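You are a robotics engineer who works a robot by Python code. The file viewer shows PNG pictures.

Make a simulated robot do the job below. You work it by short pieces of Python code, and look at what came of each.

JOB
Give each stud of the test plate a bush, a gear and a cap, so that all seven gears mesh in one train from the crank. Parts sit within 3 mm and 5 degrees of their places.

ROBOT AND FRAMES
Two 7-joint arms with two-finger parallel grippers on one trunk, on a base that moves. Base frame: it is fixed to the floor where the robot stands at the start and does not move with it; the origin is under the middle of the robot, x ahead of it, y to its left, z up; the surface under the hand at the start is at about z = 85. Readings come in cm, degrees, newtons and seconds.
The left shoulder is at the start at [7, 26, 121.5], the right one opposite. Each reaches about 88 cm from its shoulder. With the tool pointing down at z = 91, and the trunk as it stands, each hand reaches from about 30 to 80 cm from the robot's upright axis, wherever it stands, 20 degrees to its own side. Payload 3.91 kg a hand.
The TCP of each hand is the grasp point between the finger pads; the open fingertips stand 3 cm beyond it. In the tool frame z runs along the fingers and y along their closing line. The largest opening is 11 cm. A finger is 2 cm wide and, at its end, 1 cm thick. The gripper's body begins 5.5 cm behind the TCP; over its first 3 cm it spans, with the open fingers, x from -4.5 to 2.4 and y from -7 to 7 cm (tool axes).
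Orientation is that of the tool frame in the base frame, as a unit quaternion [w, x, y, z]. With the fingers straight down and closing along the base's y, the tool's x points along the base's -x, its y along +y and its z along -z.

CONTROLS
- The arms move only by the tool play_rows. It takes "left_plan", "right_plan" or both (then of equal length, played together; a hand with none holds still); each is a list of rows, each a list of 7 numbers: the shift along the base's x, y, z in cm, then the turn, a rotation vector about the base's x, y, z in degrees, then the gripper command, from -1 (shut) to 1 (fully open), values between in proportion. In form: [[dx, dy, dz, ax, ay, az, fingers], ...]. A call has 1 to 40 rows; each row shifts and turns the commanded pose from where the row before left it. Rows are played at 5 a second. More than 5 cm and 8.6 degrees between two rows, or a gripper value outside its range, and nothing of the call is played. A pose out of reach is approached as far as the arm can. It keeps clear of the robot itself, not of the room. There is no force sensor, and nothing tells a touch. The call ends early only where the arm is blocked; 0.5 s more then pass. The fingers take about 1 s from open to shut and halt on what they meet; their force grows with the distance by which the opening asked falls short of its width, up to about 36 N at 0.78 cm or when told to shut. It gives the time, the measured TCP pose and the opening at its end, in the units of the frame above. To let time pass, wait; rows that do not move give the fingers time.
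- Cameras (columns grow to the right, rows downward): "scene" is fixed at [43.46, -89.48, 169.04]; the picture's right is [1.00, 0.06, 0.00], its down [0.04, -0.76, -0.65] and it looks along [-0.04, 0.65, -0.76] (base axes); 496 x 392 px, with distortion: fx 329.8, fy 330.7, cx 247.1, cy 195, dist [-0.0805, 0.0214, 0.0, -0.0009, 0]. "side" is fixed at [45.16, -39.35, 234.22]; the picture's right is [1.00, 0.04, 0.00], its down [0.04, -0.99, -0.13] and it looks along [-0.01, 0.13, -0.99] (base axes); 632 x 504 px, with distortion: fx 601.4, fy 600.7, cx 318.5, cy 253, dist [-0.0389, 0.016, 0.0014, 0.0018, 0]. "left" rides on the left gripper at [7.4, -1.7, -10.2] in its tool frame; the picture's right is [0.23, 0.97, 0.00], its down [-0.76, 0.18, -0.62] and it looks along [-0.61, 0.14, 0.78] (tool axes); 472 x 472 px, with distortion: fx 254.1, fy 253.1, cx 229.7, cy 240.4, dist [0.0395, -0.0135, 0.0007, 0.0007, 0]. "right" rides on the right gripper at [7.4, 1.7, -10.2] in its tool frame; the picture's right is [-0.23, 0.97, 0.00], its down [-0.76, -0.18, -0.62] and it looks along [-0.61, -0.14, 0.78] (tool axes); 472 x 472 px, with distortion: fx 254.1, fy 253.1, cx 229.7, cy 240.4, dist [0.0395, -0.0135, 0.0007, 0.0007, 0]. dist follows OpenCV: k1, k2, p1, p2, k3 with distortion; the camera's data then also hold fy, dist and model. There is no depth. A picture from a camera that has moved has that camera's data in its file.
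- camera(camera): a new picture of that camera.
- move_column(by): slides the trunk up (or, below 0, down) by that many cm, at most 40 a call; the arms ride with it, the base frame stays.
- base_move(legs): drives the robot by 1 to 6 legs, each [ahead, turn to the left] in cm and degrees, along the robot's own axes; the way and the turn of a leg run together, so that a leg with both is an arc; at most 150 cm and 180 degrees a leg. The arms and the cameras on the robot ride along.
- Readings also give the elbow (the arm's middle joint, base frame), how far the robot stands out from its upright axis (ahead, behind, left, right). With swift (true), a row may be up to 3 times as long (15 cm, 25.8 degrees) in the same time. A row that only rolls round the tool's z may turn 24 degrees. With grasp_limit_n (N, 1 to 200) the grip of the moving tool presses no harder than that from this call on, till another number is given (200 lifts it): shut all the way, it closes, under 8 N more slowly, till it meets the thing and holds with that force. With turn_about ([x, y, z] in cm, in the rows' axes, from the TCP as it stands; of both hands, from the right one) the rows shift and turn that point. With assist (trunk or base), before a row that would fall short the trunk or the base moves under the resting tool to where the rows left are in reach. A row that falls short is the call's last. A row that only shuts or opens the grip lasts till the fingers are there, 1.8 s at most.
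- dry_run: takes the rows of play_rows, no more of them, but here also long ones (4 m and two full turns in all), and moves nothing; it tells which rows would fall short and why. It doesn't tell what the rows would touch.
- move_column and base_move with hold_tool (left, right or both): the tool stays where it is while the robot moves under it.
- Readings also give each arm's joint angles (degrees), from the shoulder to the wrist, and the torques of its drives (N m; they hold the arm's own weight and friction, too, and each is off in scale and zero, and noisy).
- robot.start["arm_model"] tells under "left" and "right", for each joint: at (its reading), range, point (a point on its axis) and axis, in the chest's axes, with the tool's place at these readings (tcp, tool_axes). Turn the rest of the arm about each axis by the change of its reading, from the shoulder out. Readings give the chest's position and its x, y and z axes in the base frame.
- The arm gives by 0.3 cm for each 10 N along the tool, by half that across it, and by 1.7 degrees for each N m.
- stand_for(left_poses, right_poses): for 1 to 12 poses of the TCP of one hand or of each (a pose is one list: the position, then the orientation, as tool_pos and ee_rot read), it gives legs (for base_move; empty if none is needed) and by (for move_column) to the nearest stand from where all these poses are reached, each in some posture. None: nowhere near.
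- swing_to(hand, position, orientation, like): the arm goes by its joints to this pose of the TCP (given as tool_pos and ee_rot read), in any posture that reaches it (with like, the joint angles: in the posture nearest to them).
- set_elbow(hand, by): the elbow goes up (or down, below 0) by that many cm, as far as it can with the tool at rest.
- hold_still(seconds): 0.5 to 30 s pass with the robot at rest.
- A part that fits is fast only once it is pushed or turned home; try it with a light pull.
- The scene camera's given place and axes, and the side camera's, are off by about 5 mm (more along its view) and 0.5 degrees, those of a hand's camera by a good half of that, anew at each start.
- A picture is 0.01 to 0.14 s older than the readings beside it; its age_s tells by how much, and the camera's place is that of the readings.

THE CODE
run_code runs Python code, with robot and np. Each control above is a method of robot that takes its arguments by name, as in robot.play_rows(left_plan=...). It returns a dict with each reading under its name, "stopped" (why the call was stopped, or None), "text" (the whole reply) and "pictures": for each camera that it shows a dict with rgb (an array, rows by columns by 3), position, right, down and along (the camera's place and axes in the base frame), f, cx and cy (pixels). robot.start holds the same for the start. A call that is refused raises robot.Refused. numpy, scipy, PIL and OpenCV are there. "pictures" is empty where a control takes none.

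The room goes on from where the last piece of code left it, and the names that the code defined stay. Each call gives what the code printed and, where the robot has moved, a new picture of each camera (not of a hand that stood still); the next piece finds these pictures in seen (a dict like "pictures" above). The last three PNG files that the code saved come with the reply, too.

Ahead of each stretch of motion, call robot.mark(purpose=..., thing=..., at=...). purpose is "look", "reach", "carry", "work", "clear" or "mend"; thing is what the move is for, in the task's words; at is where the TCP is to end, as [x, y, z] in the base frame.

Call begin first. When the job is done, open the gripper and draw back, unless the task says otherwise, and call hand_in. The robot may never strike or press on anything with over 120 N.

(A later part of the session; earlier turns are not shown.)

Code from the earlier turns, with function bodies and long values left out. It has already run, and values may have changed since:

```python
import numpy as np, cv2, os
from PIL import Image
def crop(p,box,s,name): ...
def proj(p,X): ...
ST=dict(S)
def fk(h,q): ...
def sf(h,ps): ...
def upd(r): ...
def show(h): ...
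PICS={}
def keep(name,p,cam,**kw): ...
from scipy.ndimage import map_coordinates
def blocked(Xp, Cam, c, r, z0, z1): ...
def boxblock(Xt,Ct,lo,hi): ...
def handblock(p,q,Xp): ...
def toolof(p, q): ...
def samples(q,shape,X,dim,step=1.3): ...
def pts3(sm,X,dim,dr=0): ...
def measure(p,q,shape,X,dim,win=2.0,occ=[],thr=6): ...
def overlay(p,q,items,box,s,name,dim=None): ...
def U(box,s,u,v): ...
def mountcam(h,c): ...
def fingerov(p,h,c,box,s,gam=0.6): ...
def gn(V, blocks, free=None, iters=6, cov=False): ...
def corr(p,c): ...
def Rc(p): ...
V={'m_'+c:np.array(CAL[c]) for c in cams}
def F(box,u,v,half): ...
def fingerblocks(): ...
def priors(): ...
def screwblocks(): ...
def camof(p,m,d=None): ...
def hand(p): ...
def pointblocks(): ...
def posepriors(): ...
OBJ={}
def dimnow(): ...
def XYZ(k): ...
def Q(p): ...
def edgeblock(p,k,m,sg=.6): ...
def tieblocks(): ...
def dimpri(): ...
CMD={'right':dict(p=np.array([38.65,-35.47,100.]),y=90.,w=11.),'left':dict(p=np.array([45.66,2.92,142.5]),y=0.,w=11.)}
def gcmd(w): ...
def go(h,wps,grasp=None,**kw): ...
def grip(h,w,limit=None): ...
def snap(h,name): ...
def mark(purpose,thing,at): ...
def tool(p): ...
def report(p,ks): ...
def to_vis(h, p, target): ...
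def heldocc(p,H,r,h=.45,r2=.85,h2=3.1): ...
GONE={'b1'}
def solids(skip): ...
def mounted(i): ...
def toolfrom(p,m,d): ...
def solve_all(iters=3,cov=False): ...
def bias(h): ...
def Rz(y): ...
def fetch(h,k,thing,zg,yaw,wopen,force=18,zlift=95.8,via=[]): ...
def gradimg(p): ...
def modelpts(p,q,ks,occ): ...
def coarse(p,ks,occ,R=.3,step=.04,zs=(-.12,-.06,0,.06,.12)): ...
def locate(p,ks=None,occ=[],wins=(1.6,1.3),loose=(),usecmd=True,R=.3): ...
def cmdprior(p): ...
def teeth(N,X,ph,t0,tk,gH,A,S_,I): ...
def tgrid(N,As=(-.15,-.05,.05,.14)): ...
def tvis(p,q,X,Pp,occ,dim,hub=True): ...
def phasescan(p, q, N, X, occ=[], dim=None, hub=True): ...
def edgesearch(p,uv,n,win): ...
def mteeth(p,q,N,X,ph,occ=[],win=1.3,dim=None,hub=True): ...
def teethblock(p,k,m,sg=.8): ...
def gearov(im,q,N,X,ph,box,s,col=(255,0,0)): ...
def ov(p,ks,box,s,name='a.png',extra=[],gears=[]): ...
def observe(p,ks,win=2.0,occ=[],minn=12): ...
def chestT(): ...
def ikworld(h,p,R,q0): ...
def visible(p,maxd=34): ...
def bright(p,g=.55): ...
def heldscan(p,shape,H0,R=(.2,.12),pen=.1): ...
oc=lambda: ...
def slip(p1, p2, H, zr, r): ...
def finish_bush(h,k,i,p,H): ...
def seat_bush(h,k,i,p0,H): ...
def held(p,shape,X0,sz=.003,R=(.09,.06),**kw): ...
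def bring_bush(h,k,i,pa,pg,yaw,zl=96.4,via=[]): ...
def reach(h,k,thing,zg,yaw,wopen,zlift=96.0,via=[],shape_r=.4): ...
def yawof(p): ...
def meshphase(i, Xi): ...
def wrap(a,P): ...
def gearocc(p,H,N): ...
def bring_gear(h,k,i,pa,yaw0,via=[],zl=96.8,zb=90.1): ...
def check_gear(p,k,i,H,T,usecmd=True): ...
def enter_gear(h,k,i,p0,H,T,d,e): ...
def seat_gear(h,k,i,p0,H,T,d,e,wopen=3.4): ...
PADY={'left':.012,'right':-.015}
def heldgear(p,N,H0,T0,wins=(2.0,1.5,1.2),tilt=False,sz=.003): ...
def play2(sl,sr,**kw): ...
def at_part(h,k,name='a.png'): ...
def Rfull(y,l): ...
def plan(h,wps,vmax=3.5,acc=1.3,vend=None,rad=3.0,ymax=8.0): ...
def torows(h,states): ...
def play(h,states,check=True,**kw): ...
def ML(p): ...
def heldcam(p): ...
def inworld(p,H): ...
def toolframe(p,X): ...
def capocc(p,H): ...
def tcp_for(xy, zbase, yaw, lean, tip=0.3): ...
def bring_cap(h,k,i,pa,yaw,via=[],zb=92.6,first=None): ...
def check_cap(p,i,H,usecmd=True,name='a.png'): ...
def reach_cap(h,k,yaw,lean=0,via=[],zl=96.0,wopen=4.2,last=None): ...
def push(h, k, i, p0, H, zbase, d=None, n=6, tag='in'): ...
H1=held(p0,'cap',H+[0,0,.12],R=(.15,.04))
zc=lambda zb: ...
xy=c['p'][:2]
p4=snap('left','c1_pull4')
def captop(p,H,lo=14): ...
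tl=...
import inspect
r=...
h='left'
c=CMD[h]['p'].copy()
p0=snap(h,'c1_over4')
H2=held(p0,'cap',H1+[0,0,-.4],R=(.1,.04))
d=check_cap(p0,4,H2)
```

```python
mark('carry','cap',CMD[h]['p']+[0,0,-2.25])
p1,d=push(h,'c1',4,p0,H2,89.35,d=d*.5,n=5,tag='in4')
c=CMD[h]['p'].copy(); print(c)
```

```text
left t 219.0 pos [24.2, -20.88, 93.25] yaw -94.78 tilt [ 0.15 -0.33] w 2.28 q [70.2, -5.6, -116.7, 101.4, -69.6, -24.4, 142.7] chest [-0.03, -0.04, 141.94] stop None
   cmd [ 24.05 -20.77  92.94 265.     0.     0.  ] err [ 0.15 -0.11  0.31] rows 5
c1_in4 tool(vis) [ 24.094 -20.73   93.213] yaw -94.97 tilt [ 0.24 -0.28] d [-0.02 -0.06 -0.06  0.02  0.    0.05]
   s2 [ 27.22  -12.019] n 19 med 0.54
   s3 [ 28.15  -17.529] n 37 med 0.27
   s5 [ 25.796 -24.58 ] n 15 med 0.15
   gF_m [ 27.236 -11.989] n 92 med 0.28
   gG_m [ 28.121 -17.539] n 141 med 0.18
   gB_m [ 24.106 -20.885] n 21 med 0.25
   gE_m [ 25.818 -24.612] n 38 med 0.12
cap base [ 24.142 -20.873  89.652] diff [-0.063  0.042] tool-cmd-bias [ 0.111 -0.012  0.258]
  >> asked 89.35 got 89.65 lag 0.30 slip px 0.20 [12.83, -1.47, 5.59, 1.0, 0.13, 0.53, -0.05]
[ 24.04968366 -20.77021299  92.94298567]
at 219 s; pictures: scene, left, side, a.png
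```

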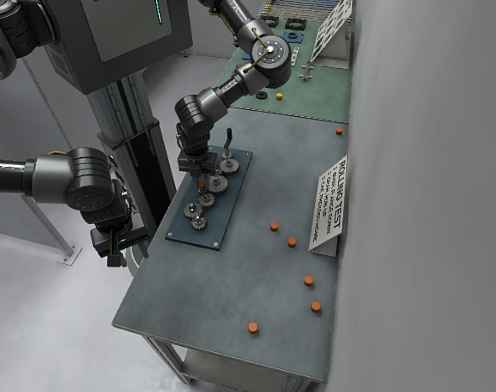

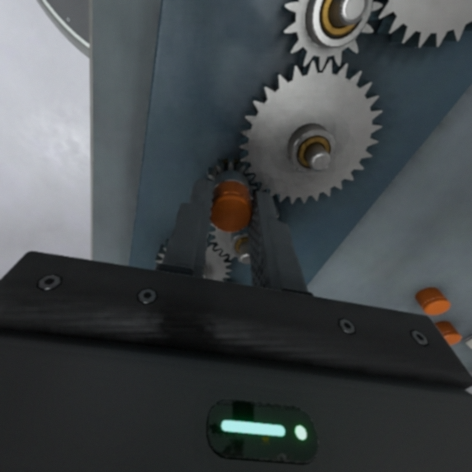

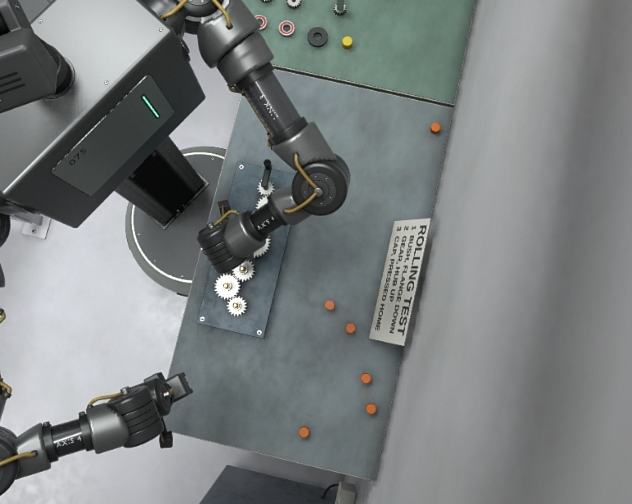

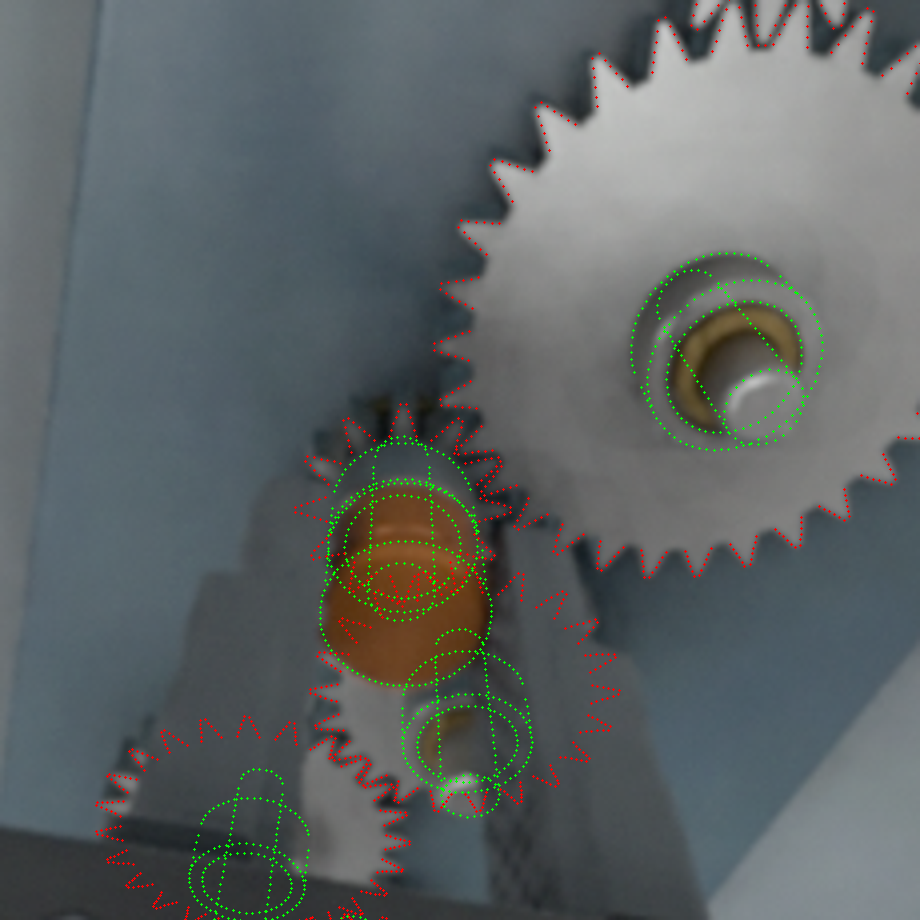

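```python
c=CMD[h]['p'].copy(); xy=np.array([24.05,-20.84])
mark('work','cap',[*xy,92.6])
grip(h,3.1)
play(h,np.array([np.r_[c[:2],c[2]+.8,265,3.1],np.r_[xy,94.6,265,3.1],np.r_[xy,94.9,265,3.1]]))
pf=snap(h,'c1_free'); GONE.add('s4')
grip(h,0)
pc=snap(h,'c1_closed')
crop(bright(pf,.7),(130,60,360,290),4,'a.png'); crop(bright(pc,.7),(130,60,360,290),4,'b.png')
```

```text
left t 219.9 pos [24.17, -20.83, 92.8] yaw -95.11 tilt [0.18 0.32] w 3.07 q [69.9, -5.8, -116.8, 100.6, -69.5, -24.0, 142.3] chest [-0.08, -0.04, 141.79] stop None
   cmd [ 24.05 -20.77  92.94 265.     3.1    0.  ] err [ 0.12 -0.06 -0.14] rows 1
left t 221.0 pos [24.11, -20.88, 94.79] yaw -95.11 tilt [0.18 0.32] w 3.07 q [71.8, -5.9, -115.2, 103.4, -71.7, -22.7, 145.1] chest [-0.06, -0.04, 141.8] stop None
   cmd [ 24.05 -20.84  94.9  265.     3.1    0.  ] err [ 0.06 -0.04 -0.11] rows 3
left t 221.8 pos [24.18, -20.82, 94.77] yaw -94.94 tilt [ 0.24 -0.09] w 0.0 q [71.8, -5.7, -115.3, 103.9, -71.6, -23.4, 145.3] chest [-0.07, -0.05, 141.8] stop None
   cmd [ 24.05 -20.84  94.9  265.     0.     0.  ] err [ 0.13  0.02 -0.13] rows 1
at 222 s; pictures: scene, left, side, a.png, b.png
```

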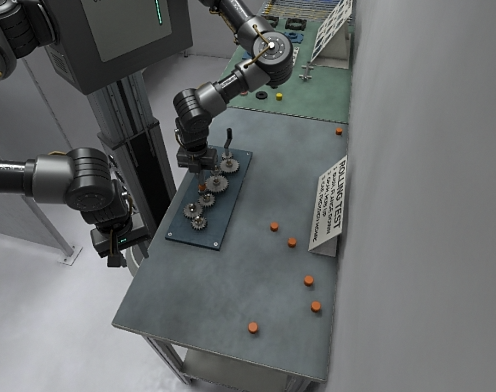

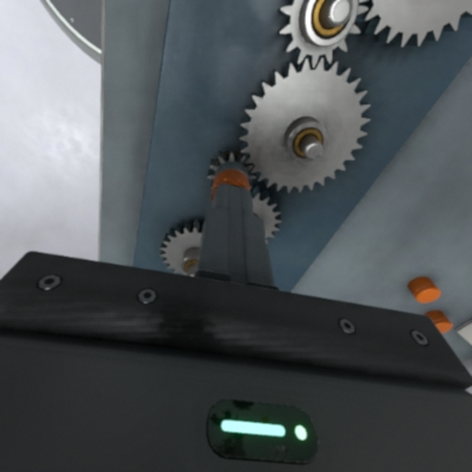

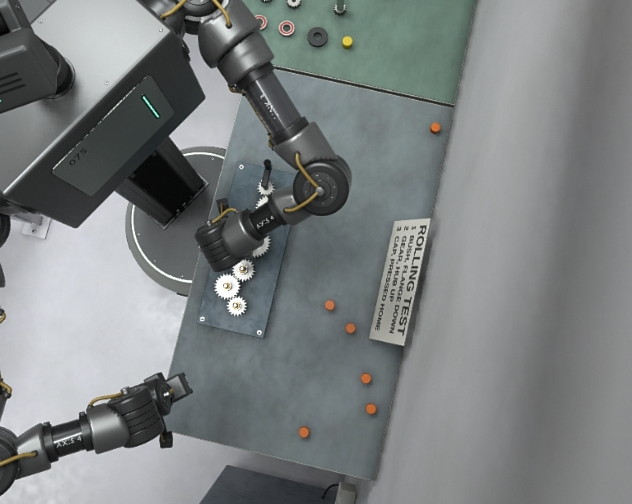

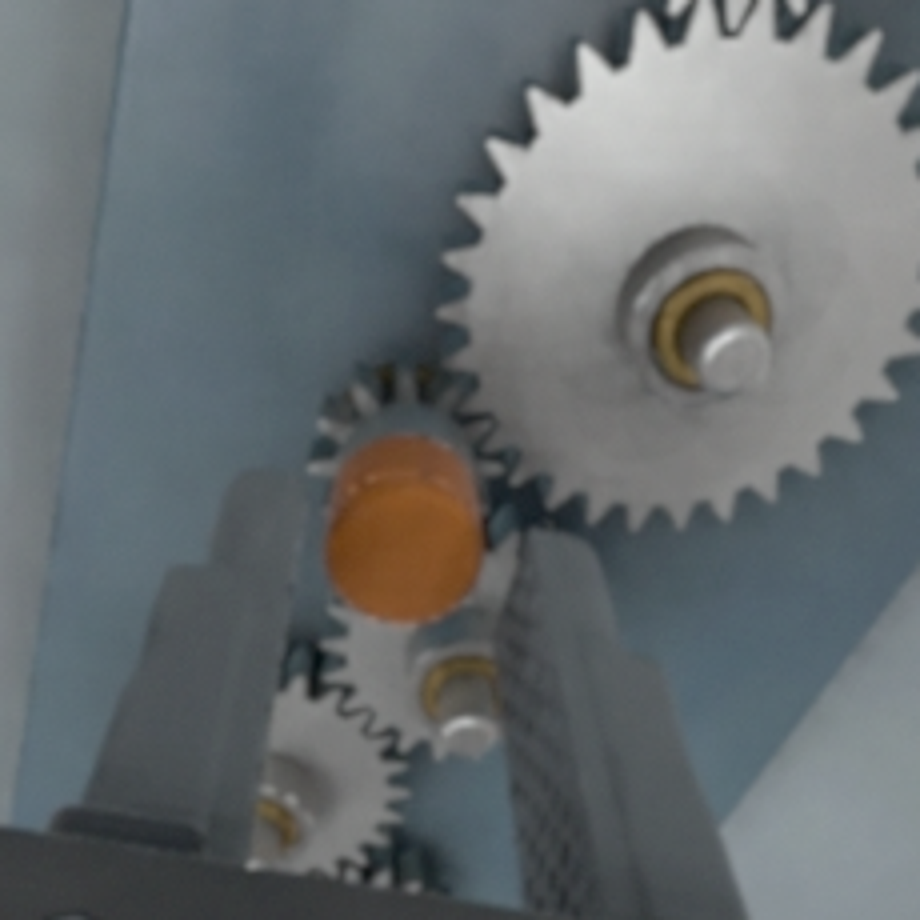

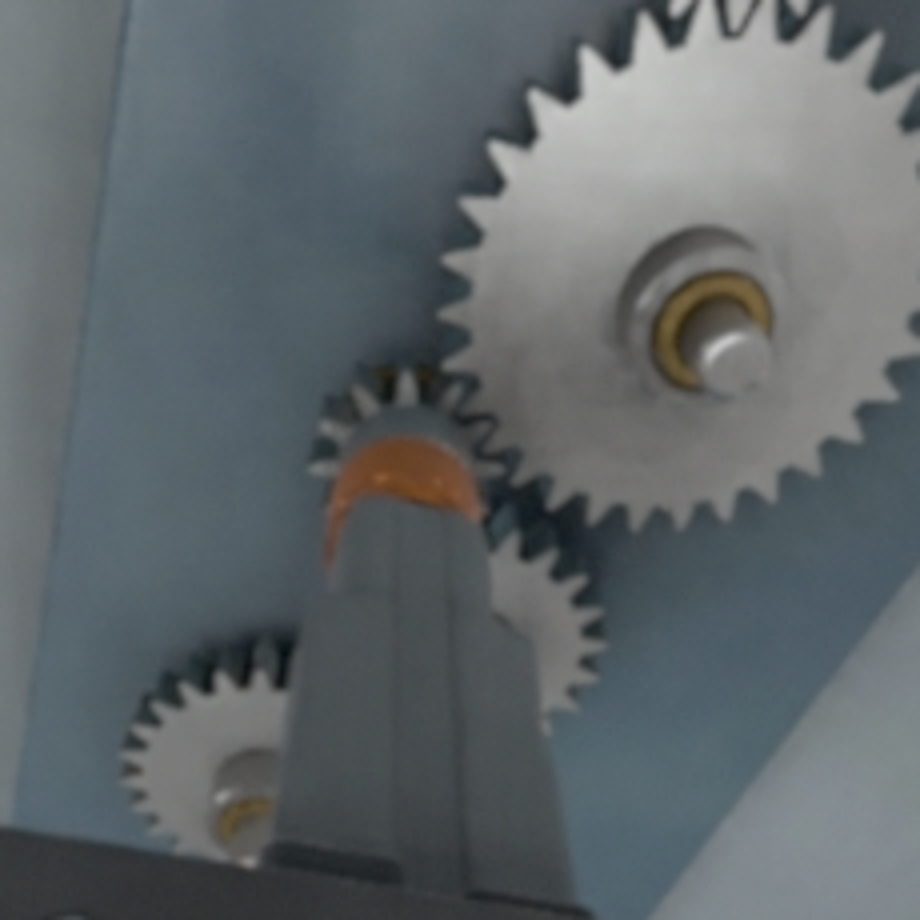

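```python
print(ST['trunk travel left (down, up)'], ST['left_joint torques'])
tq0=np.array(ST['left_joint torques']); ch0=ST['chest position']
def force(h,tq0):
    Rch,pc_=chestT(); x,Rx,pts,axs=fk(h,np.array(ST[h+'_joint angles'])); J=np.cross(axs,x-pts)/100
    return Rch@np.linalg.lstsq(J,-(np.array(ST[h+'_joint torques'])-tq0),rcond=None)[0]
def toppress(h,z,n,name,zc0=0):
    c=CMD[h]; play(h,np.array([np.r_[c['p'][:2],c['p'][2]+(z-c['p'][2])*f,c['y'],c['w']] for f in np.linspace(0,1,n+1)[1:]]))
    p=snap(h,name); g=locate(p,occ=lambda:capocc(p,toolframe(p,[*V['Xs%d'%ISTUD],89.6])),usecmd=False); report(p,g)
    print('  tool z vis %.2f cmd %.2f lag %.2f'%(tool(p)[1][2],z,tool(p)[1][2]-z-bias(h)[2]),'F',np.round(force(h,tq0),1),ST[h+'_joint torques'],ST['trunk travel left (down, up)']); return p
ISTUD=4
pp1=toppress(h,93.4,4,'c1_top1')
crop(bright(pp1,.7),(130,60,360,290),4,'a.png')
```

```text
[-92.8, 1.2] [15.69, -2.47, 8.11, 0.43, 0.03, 0.29, -0.11]
left t 223.0 pos [24.09, -20.81, 94.66] yaw -94.95 tilt [ 0.47 -0.34] w 0.0 q [72.2, -6.1, -116.2, 103.3, -70.5, -23.1, 145.0] chest [-0.06, 0.26, 141.83] stop None
   cmd [ 24.05 -20.84  93.4  265.     0.     0.  ] err [0.04 0.03 1.26] rows 4
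c1_top1 tool(vis) [ 23.994 -20.741  94.722] yaw -95.06 tilt [ 0.56 -0.35] d [ 0.01  0.02 -0.03  0.04  0.05  0.04]
   s2 [ 27.217 -12.042] n 22 med 0.44
   s3 [ 28.16  -17.532] n 37 med 0.23
   gF_m [ 27.231 -11.978] n 91 med 0.29
   gG_m [ 28.12  -17.537] n 126 med 0.19
   gB_m [ 24.104 -20.871] n 23 med 0.26
  tool z vis 94.72 cmd 93.40 lag 1.31 F [ 2.6  0.6 38.2] [5.39, -0.49, 0.23, -2.27, 1.07, 0.4, -0.08] [-92.8, 1.2]
at 223 s; pictures: scene, side, a.png
```

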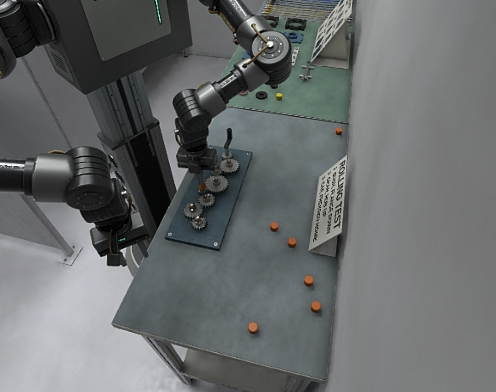

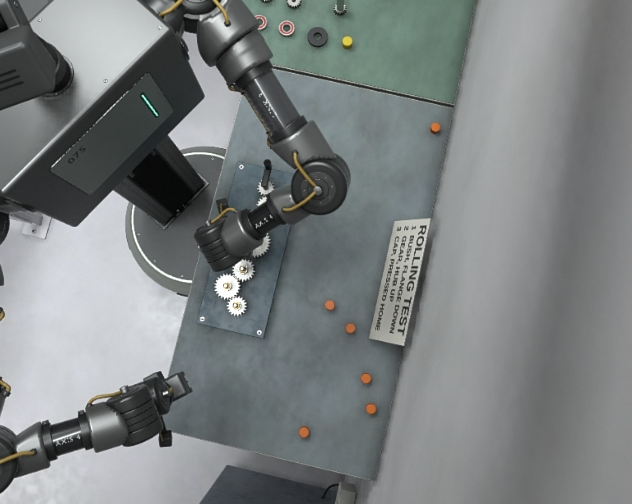

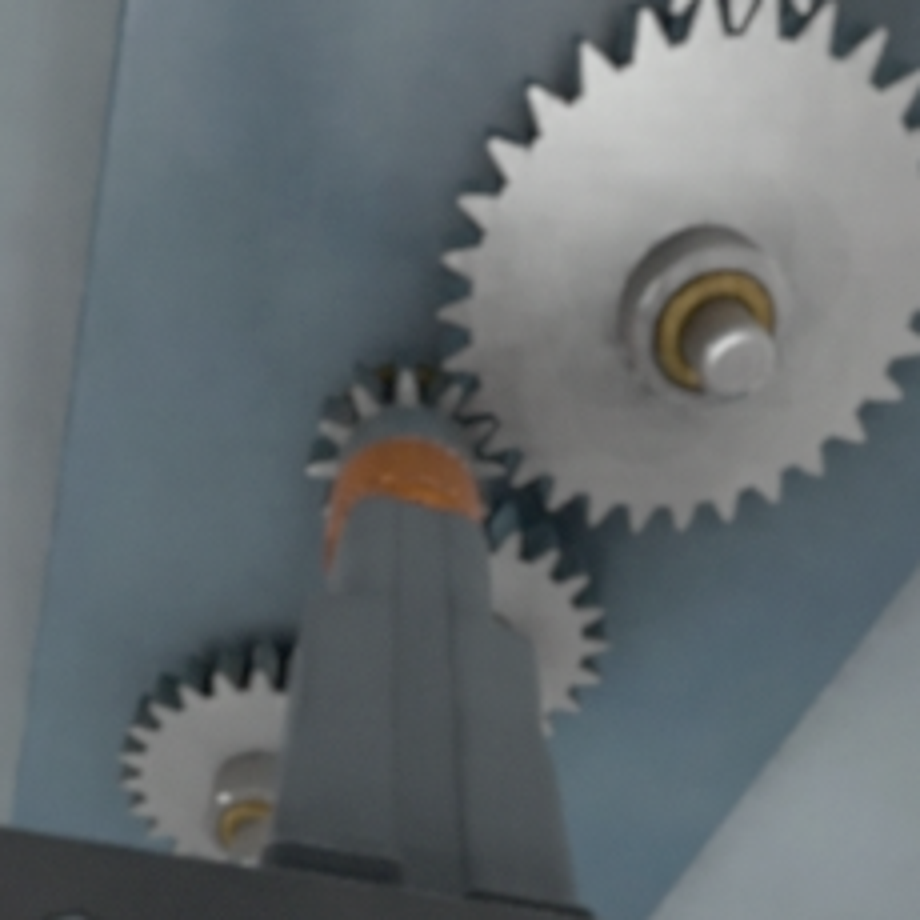

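```python
print({k:np.round(v,3) for k,v in V.items() if not k.startswith(('d_','X','T'))})
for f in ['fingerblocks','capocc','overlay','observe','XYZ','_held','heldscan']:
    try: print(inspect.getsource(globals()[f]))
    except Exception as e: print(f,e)
print(OBJ['c2'])
g=locate(pf,occ=lambda:capocc(pf,toolframe(pf,[*V['Xs4'],89.6]))); report(pf,g)
ims=[]
for z in (89.6,89.9):
    ims.append(ov(bright(pf,.7),['gB_m'],(195,140,270,225),10,None,extra=[('cap',np.r_[V['Xs4'],z])]))
Image.fromarray(np.hstack(ims)).save('a.png')
```

```text
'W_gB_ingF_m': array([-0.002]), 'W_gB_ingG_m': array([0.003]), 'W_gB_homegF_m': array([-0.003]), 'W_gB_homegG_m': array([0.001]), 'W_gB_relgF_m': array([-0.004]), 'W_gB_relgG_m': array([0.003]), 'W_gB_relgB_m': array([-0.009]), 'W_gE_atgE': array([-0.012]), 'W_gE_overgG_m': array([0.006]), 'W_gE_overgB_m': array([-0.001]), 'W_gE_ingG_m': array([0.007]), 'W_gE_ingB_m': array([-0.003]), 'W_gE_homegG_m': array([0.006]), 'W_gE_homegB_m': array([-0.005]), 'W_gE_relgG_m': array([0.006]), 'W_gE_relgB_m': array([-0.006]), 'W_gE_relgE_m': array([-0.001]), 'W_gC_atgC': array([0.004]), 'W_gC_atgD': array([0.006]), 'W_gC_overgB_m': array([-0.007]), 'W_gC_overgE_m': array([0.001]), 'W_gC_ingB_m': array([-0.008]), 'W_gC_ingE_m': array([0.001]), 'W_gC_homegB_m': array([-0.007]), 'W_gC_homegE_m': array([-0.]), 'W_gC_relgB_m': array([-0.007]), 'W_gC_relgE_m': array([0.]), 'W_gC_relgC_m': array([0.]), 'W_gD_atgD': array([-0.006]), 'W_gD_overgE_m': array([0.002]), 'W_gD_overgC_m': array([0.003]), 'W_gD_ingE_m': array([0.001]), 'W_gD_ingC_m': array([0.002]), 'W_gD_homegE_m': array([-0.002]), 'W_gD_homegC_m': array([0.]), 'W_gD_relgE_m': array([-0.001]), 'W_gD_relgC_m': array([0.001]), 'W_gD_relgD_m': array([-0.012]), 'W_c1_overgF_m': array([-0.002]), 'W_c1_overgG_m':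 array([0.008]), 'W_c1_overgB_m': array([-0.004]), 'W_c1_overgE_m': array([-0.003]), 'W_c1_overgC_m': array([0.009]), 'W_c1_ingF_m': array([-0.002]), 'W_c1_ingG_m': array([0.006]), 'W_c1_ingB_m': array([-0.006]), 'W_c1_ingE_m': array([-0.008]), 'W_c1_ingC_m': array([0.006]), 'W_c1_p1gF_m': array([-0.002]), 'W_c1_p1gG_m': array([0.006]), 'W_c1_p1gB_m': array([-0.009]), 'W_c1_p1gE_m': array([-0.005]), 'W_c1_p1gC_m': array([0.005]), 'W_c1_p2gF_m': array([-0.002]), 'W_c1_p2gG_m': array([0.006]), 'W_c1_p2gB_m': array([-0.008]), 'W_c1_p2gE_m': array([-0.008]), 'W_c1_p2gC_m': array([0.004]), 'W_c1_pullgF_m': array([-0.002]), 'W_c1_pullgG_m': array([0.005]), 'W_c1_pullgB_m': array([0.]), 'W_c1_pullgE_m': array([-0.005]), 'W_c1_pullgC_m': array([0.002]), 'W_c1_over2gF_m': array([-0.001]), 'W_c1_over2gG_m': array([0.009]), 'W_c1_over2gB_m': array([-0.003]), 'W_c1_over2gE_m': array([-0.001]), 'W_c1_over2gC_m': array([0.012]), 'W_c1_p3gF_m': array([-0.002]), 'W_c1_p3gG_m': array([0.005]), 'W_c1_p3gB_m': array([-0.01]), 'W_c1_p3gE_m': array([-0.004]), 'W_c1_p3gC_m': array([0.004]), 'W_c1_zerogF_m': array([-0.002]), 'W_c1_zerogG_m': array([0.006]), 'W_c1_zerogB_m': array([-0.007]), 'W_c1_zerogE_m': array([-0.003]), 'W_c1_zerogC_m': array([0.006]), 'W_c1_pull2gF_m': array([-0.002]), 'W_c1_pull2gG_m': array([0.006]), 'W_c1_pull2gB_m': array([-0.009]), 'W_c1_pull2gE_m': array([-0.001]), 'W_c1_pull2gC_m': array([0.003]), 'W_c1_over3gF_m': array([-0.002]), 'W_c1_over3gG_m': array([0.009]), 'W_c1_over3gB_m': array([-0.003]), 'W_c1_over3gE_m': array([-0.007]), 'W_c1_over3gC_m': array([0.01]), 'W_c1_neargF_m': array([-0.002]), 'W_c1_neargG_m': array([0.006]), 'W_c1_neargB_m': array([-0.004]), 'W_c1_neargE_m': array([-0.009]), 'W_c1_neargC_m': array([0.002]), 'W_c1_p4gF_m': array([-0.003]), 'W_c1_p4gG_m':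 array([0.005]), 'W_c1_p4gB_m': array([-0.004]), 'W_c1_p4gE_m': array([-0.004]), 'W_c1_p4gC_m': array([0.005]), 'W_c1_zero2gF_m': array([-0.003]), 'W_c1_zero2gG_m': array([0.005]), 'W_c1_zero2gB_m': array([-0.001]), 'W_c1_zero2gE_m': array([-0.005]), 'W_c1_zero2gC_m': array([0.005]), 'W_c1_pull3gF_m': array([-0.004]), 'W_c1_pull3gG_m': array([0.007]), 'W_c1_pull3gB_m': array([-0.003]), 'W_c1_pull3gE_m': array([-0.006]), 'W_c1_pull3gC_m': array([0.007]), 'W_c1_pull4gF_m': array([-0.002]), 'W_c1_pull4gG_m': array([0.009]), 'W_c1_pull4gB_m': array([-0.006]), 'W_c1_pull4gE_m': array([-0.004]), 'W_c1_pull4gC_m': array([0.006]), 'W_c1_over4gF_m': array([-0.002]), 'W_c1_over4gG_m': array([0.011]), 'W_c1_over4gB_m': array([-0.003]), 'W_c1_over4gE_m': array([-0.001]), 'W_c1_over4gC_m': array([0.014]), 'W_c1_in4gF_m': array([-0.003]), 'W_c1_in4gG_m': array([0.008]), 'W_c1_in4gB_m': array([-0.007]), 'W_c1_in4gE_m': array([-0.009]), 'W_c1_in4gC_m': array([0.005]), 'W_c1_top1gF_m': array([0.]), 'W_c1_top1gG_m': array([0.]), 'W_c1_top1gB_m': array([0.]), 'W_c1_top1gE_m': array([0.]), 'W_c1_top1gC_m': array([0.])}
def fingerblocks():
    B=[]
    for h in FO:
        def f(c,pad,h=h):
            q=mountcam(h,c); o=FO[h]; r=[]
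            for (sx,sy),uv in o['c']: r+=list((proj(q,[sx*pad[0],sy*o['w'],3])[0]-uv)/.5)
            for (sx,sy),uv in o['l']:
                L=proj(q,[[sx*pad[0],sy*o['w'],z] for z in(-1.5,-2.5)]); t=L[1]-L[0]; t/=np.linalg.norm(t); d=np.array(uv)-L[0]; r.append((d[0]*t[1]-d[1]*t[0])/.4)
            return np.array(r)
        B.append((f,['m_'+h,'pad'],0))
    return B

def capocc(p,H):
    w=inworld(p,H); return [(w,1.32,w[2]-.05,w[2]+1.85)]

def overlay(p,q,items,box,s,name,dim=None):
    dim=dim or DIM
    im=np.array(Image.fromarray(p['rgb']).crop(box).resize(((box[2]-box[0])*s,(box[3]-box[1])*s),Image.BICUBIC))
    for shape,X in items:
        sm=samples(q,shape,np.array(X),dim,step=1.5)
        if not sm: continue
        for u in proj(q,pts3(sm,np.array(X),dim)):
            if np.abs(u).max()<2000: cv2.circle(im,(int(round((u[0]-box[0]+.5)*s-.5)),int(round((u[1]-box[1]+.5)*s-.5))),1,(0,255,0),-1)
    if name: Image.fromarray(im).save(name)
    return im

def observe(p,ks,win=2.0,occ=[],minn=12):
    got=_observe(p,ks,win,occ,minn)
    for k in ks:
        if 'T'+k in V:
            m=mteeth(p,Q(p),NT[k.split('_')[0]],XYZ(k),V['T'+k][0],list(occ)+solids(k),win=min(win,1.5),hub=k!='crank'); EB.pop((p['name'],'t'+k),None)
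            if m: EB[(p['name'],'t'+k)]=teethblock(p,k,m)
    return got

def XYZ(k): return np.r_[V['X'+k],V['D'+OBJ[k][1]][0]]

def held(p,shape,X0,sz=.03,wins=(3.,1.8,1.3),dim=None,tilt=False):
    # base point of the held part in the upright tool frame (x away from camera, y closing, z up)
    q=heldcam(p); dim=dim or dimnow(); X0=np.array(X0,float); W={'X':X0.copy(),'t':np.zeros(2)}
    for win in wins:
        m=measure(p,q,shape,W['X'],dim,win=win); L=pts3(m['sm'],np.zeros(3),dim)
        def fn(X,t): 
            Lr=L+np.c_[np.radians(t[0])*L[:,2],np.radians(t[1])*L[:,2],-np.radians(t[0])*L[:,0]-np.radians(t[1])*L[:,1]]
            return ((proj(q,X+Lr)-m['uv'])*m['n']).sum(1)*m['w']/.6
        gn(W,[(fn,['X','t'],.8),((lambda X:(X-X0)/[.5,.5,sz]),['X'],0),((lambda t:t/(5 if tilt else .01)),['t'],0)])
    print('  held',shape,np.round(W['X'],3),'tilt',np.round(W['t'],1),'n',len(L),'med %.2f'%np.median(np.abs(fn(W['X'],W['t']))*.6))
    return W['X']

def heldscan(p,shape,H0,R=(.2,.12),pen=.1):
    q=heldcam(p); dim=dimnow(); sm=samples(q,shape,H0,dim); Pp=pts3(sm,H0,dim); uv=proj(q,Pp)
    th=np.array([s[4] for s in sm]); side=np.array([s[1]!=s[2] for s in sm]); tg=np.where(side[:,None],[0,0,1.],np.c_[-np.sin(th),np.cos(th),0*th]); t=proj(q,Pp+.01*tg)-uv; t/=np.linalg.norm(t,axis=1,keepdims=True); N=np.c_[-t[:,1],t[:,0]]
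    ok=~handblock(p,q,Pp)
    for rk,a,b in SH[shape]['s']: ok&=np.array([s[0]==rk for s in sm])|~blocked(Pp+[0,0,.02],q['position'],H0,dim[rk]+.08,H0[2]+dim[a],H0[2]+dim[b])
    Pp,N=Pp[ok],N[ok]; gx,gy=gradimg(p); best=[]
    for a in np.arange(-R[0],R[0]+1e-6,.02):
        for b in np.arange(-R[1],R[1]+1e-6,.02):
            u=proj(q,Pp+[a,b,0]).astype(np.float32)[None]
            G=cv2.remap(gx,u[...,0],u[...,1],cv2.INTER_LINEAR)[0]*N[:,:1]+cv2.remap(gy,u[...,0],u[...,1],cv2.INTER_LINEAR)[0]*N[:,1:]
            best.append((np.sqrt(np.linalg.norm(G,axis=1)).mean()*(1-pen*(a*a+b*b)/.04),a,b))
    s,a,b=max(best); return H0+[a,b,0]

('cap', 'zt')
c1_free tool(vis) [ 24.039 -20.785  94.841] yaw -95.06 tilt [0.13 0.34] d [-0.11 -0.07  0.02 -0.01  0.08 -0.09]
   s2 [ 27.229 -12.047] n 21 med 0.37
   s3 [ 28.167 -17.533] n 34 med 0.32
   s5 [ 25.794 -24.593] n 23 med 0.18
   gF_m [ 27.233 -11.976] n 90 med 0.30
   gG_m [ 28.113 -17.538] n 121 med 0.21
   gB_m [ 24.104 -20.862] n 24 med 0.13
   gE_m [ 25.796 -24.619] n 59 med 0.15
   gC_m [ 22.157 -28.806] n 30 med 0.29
at 223 s; pictures: a.png
```

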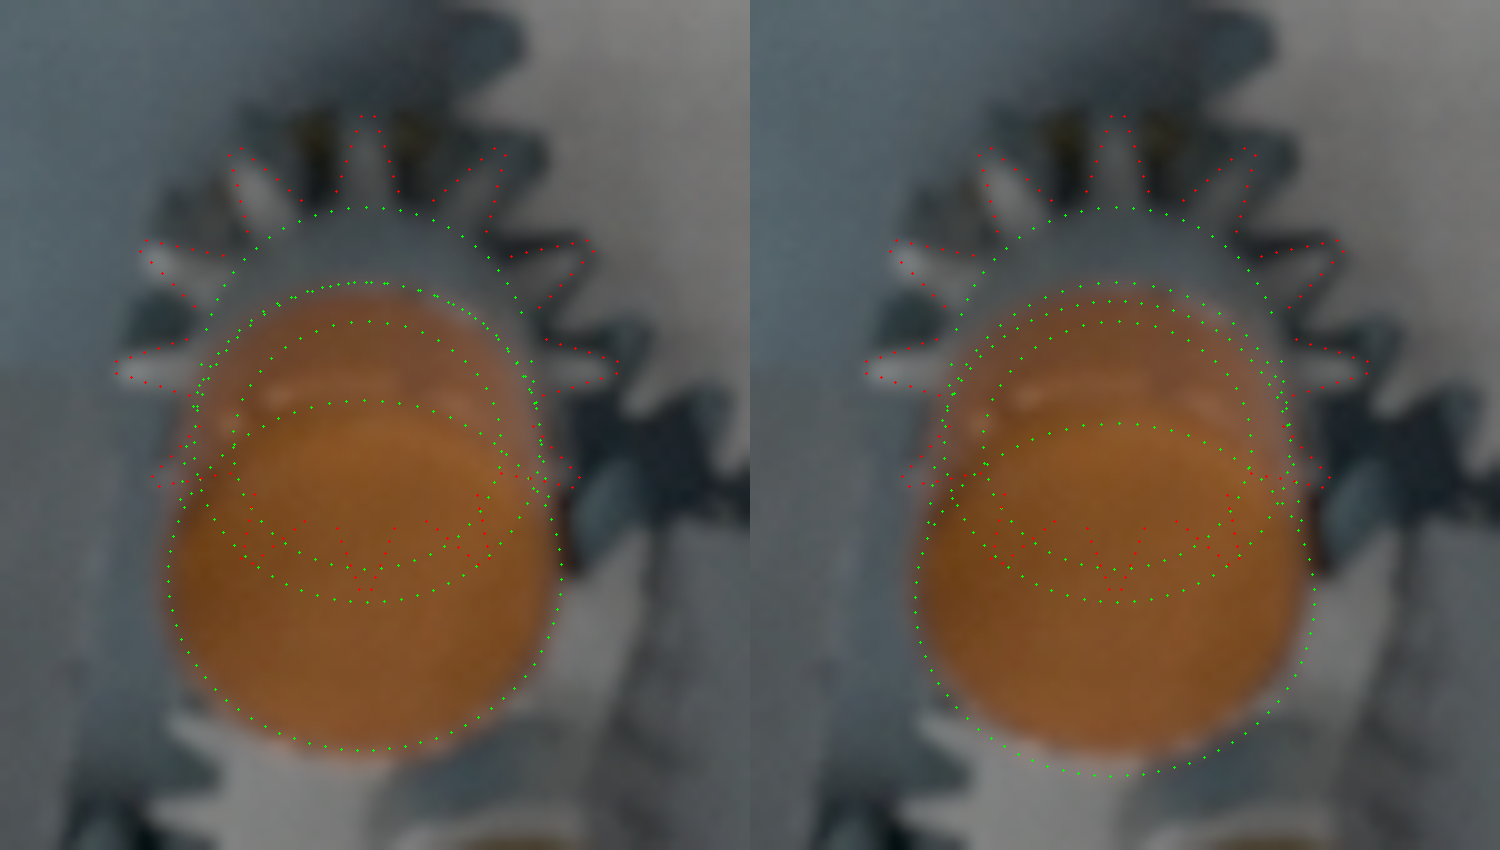

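```python
pp2=toppress(h,92.7,3,'c1_top2')
Image.fromarray(np.hstack([np.array(Image.fromarray(bright(p,.7)['rgb']).crop((185,130,335,260)).resize((750,650),Image.BICUBIC)) for p in (pp1,pp2)])).save('a.png')
```

```text
left t 224.4 pos [24.16, -21.12, 94.65] yaw -95.03 tilt [ 0.24 -0.09] w 0.0 q [72.3, -6.0, -115.7, 103.4, -71.0, -22.9, 145.1] chest [0.04, -0.2, 141.79] stop stopped in row 3 (left hand): the arm was blocked; the commanded pose is now the measured one
   cmd [ 24.05 -20.84  92.7  265.     0.     0.  ] err [ 0.11 -0.28  1.95] rows 3
Traceback (most recent call last):
  File "code85", line 1, in <module>
    pp2=toppress(h,92.7,3,'c1_top2')
  File "code83", line 7, in toppress
    c=CMD[h]; play(h,np.array([np.r_[c['p'][:2],c['p'][2]+(z-c['p'][2])*f,c['y'],c['w']] for f in np.linspace(0,1,n+1)[1:]]))
              ~~~~^^^^^^^^^^^^^^^^^^^^^^^^^^^^^^^^^^^^^^^^^^^^^^^^^^^^^^^^^^^^^^^^^^^^^^^^^^^^^^^^^^^^^^^^^^^^^^^^^^^^^^^^^^^
  File "code67", line 37, in play
    if r['stopped']: raise RuntimeError('stopped: '+str(r['stopped']))
                     ^^^^^^^^^^^^^^^^^^^^^^^^^^^^^^^^^^^^^^^^^^^^^^^^^
RuntimeError: stopped: stopped in row 3 (left hand): the arm was blocked; the commanded pose is now the measured one
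at 224 s; pictures: scene, left, side
```

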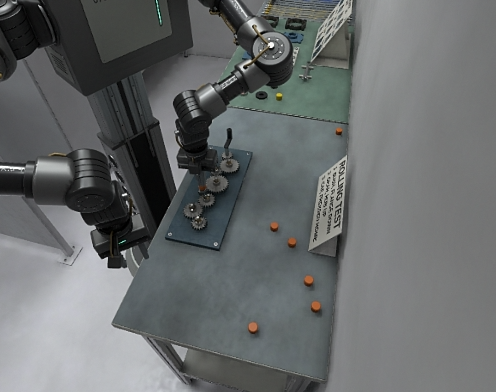

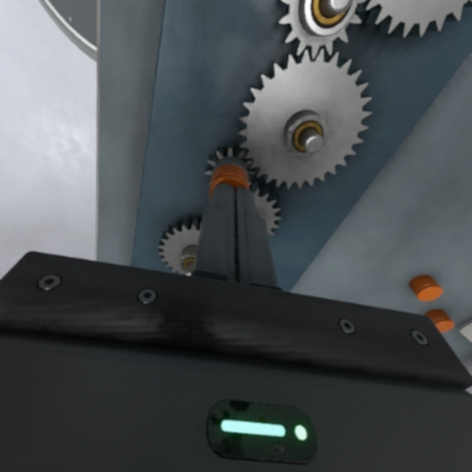

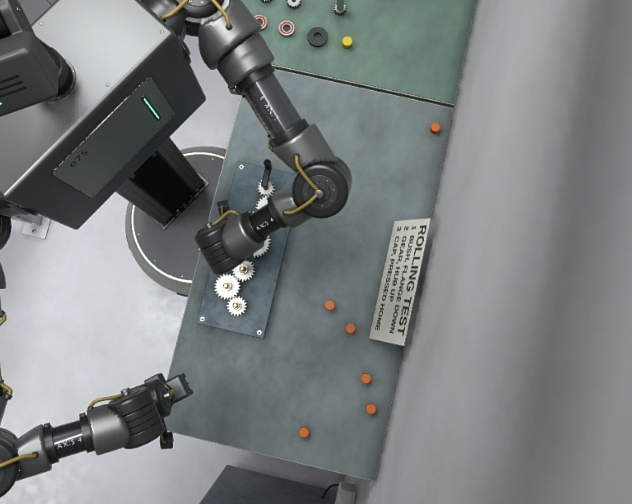

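```python
CMD[h]=dict(p=np.array([24.10,-21.12,94.72]),y=265.,w=0.,l=0.)
p=snap(h,'c1_top2'); g=locate(p,occ=lambda:capocc(p,toolframe(p,[*V['Xs4'],89.65])),usecmd=False); report(p,g); show(h); print(force(h,tq0))
ov(bright(p,.7),['gB_m','gG_m'],(185,130,335,260),6,'a.png',extra=[('cap',np.r_[V['Xs4'],89.65])])
```

```text
c1_top2 tool(vis) [ 24.164 -21.095  94.684] yaw -95.07 tilt [ 0.44 -0.06] d [ 0.03 -0.05  0.    0.04  0.02  0.01]
   s2 [ 27.229 -12.049] n 14 med 0.34
   s3 [ 28.171 -17.535] n 32 med 0.24
   gF_m [ 27.222 -11.983] n 80 med 0.29
   gG_m [ 28.116 -17.536] n 124 med 0.11
   gB_m [ 24.111 -20.859] n 23 med 0.17
   gC_m [ 22.153 -28.801] n 16 med 0.16
left t 224.4 pos [24.16, -21.12, 94.65] yaw -95.03 tilt [ 0.24 -0.09] w 0.0 q [72.3, -6.0, -115.7, 103.4, -71.0, -22.9, 145.1] chest [0.04, -0.2, 141.79] stop None
[-1.89632556 -1.95918461  2.67215007]
at 224 s; pictures: a.png
```

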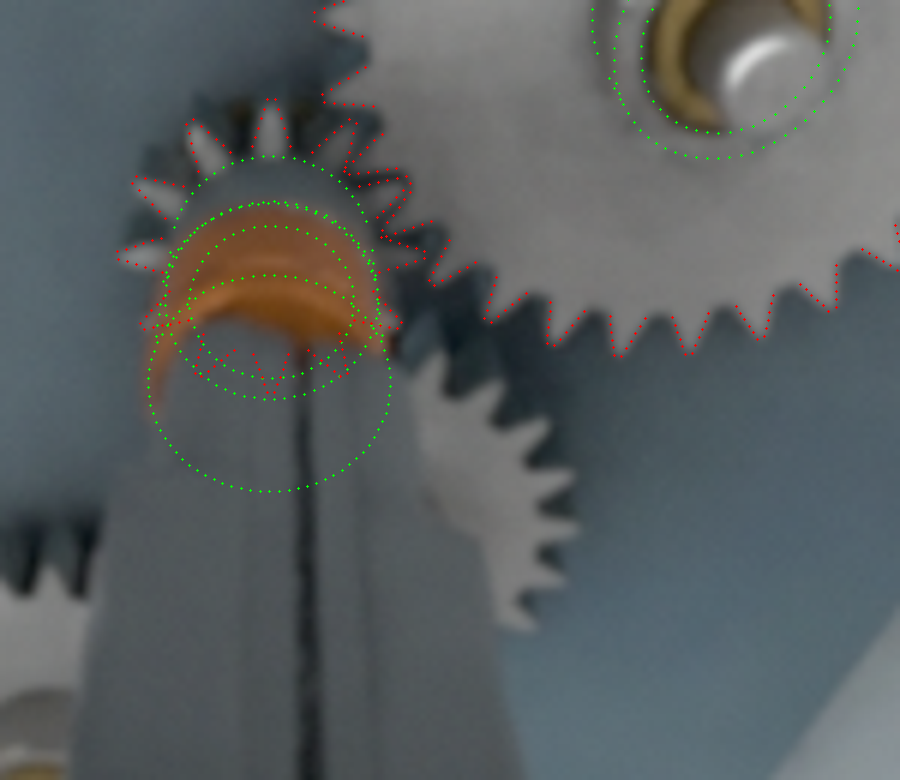

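```python
CMD[h]=dict(p=tool(p)[1]-bias(h),y=265.,w=0.,l=0.)
xy=V['Xs4']-(Rz(265)@np.array([0,PADY[h],0]))[:2]-bias(h)[:2]; print(xy)
mark('work','cap',[*xy,93.0])
play(h,np.array([np.r_[xy,94.95,265,3.2]]*3+[np.r_[xy,z,265,3.2] for z in (94.4,93.5,93.0)]))
pg0=snap(h,'c1_around'); g=locate(pg0,occ=lambda:capocc(pg0,toolframe(pg0,[*V['Xs4'],89.65]))); report(pg0,g)
print('cap in tool',toolframe(pg0,[*V['Xs4'],89.65]),PADY)
ov(bright(pg0,.7),['gB_m','gG_m'],(185,130,335,260),6,'a.png',extra=[('cap',np.r_[V['Xs4'],89.65])])
```

```text
[ 24.13265314 -20.88165288]
left t 226.0 pos [24.09, -20.76, 92.98] yaw -95.03 tilt [ 0.24 -0.09] w 3.2 q [70.1, -5.7, -117.0, 101.1, -69.5, -24.4, 142.6] chest [0.03, 0.0, 141.71] stop None
   cmd [ 24.13 -20.88  93.   265.     3.2    0.  ] err [-0.04  0.12 -0.02] rows 6
c1_around tool(vis) [ 24.126 -20.687  92.956] yaw -95.03 tilt [ 0.33 -0.06] d [0.01 0.01 0.01 0.02 0.03 0.03]
   s2 [ 27.211 -12.054] n 21 med 0.33
   s3 [ 28.166 -17.54 ] n 39 med 0.24
   s5 [ 25.799 -24.596] n 37 med 0.18
   gF_m [ 27.237 -11.985] n 96 med 0.29
   gG_m [ 28.115 -17.539] n 141 med 0.20
   gB_m [ 24.109 -20.847] n 23 med 0.18
   gE_m [ 25.799 -24.616] n 55 med 0.20
cap in tool [ 0.14577369 -0.05313162 -3.30540093] {'left': 0.012, 'right': -0.015}
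at 226 s; pictures: scene, left, side, a.png
```

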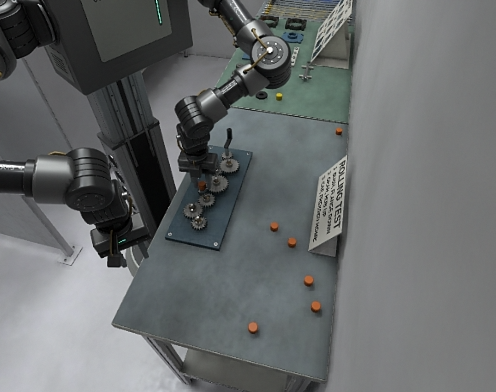

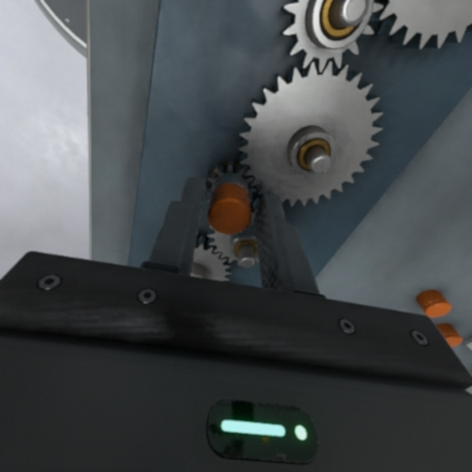

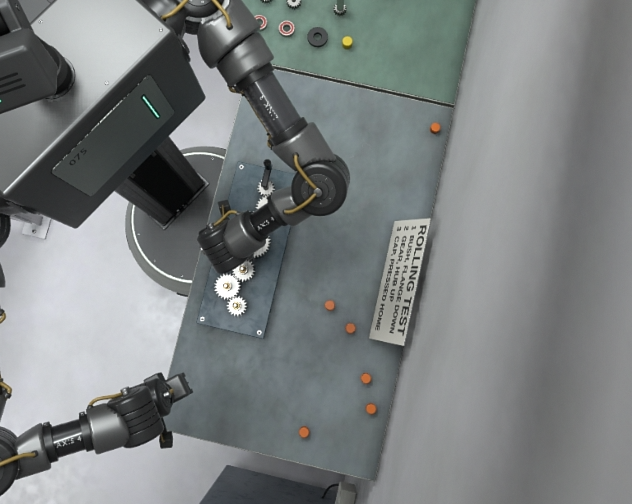

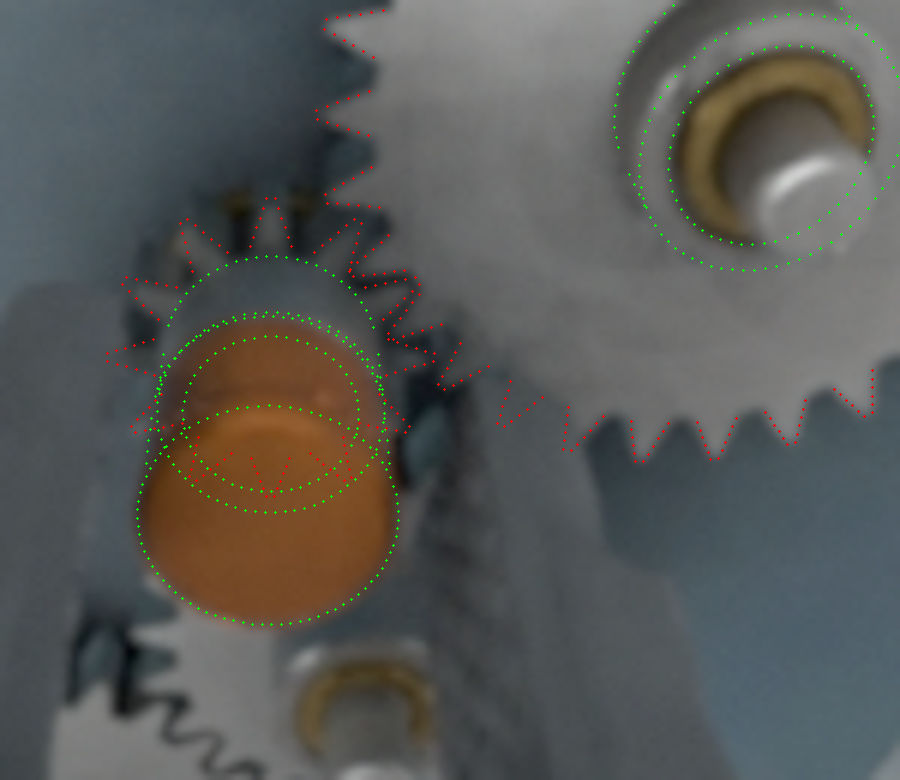

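```python
c=CMD[h]['p']+[-.05,0,0]
play(h,np.array([np.r_[c,265,3.0]]),check=False)
grip(h,0,limit=6)
pg=snap(h,'c1_g6'); H3=np.array([.15,0,-3.3]); 
play(h,np.array([np.r_[c+[0,0,dz],265,0] for dz in (.2,.4,.55)]))
pq=snap(h,'c1_pull6')
for p in (pg0,pg,pq):
    if p is not pg0: g=locate(p,occ=lambda:capocc(p,toolframe(p,[*V['Xs4'],89.8])))
    print(p['name'],np.round(tool(p)[1],3),'captop',captop(p,H3))
Image.fromarray(np.hstack([np.array(Image.fromarray(bright(p,.7)['rgb']).crop((185,150,285,260)).resize((700,770),Image.BICUBIC)) for p in (pg,pq)])).save('a.png')
```

```text
left t 226.9 pos [24.15, -20.83, 92.8] yaw -95.03 tilt [ 0.24 -0.09] w 2.99 q [70.0, -5.9, -116.9, 101.0, -69.5, -24.3, 142.7] chest [-0.0, 0.0, 141.71] stop None
   cmd [ 24.08 -20.88  93.   265.     3.     0.  ] err [ 0.07  0.05 -0.2 ] rows 1
left t 228.4 pos [24.19, -20.85, 92.8] yaw -95.03 tilt [ 0.32 -0.01] w 2.36 q [70.1, -5.9, -116.9, 100.8, -69.6, -24.2, 142.5] chest [0.02, 0.02, 141.71] stop None
   cmd [ 24.08 -20.88  93.   265.     0.     0.  ] err [ 0.11  0.03 -0.2 ] rows 1
left t 229.3 pos [24.21, -20.67, 93.5] yaw -95.03 tilt [ 0.32 -0.01] w 2.36 q [70.6, -5.9, -116.5, 101.6, -70.2, -23.9, 143.3] chest [0.04, 0.02, 141.83] stop None
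   cmd [ 24.08 -20.88  93.55 265.     0.     0.  ] err [ 0.13  0.21 -0.05] rows 3
c1_around [ 24.126 -20.687  92.956] captop 232.86503347567074
c1_g6 [ 24.058 -20.78   92.945] captop 231.36503347567083
c1_pull6 [ 24.056 -20.757  93.481] captop 231.16503347567084
at 229 s; pictures: scene, left, side, a.png
```

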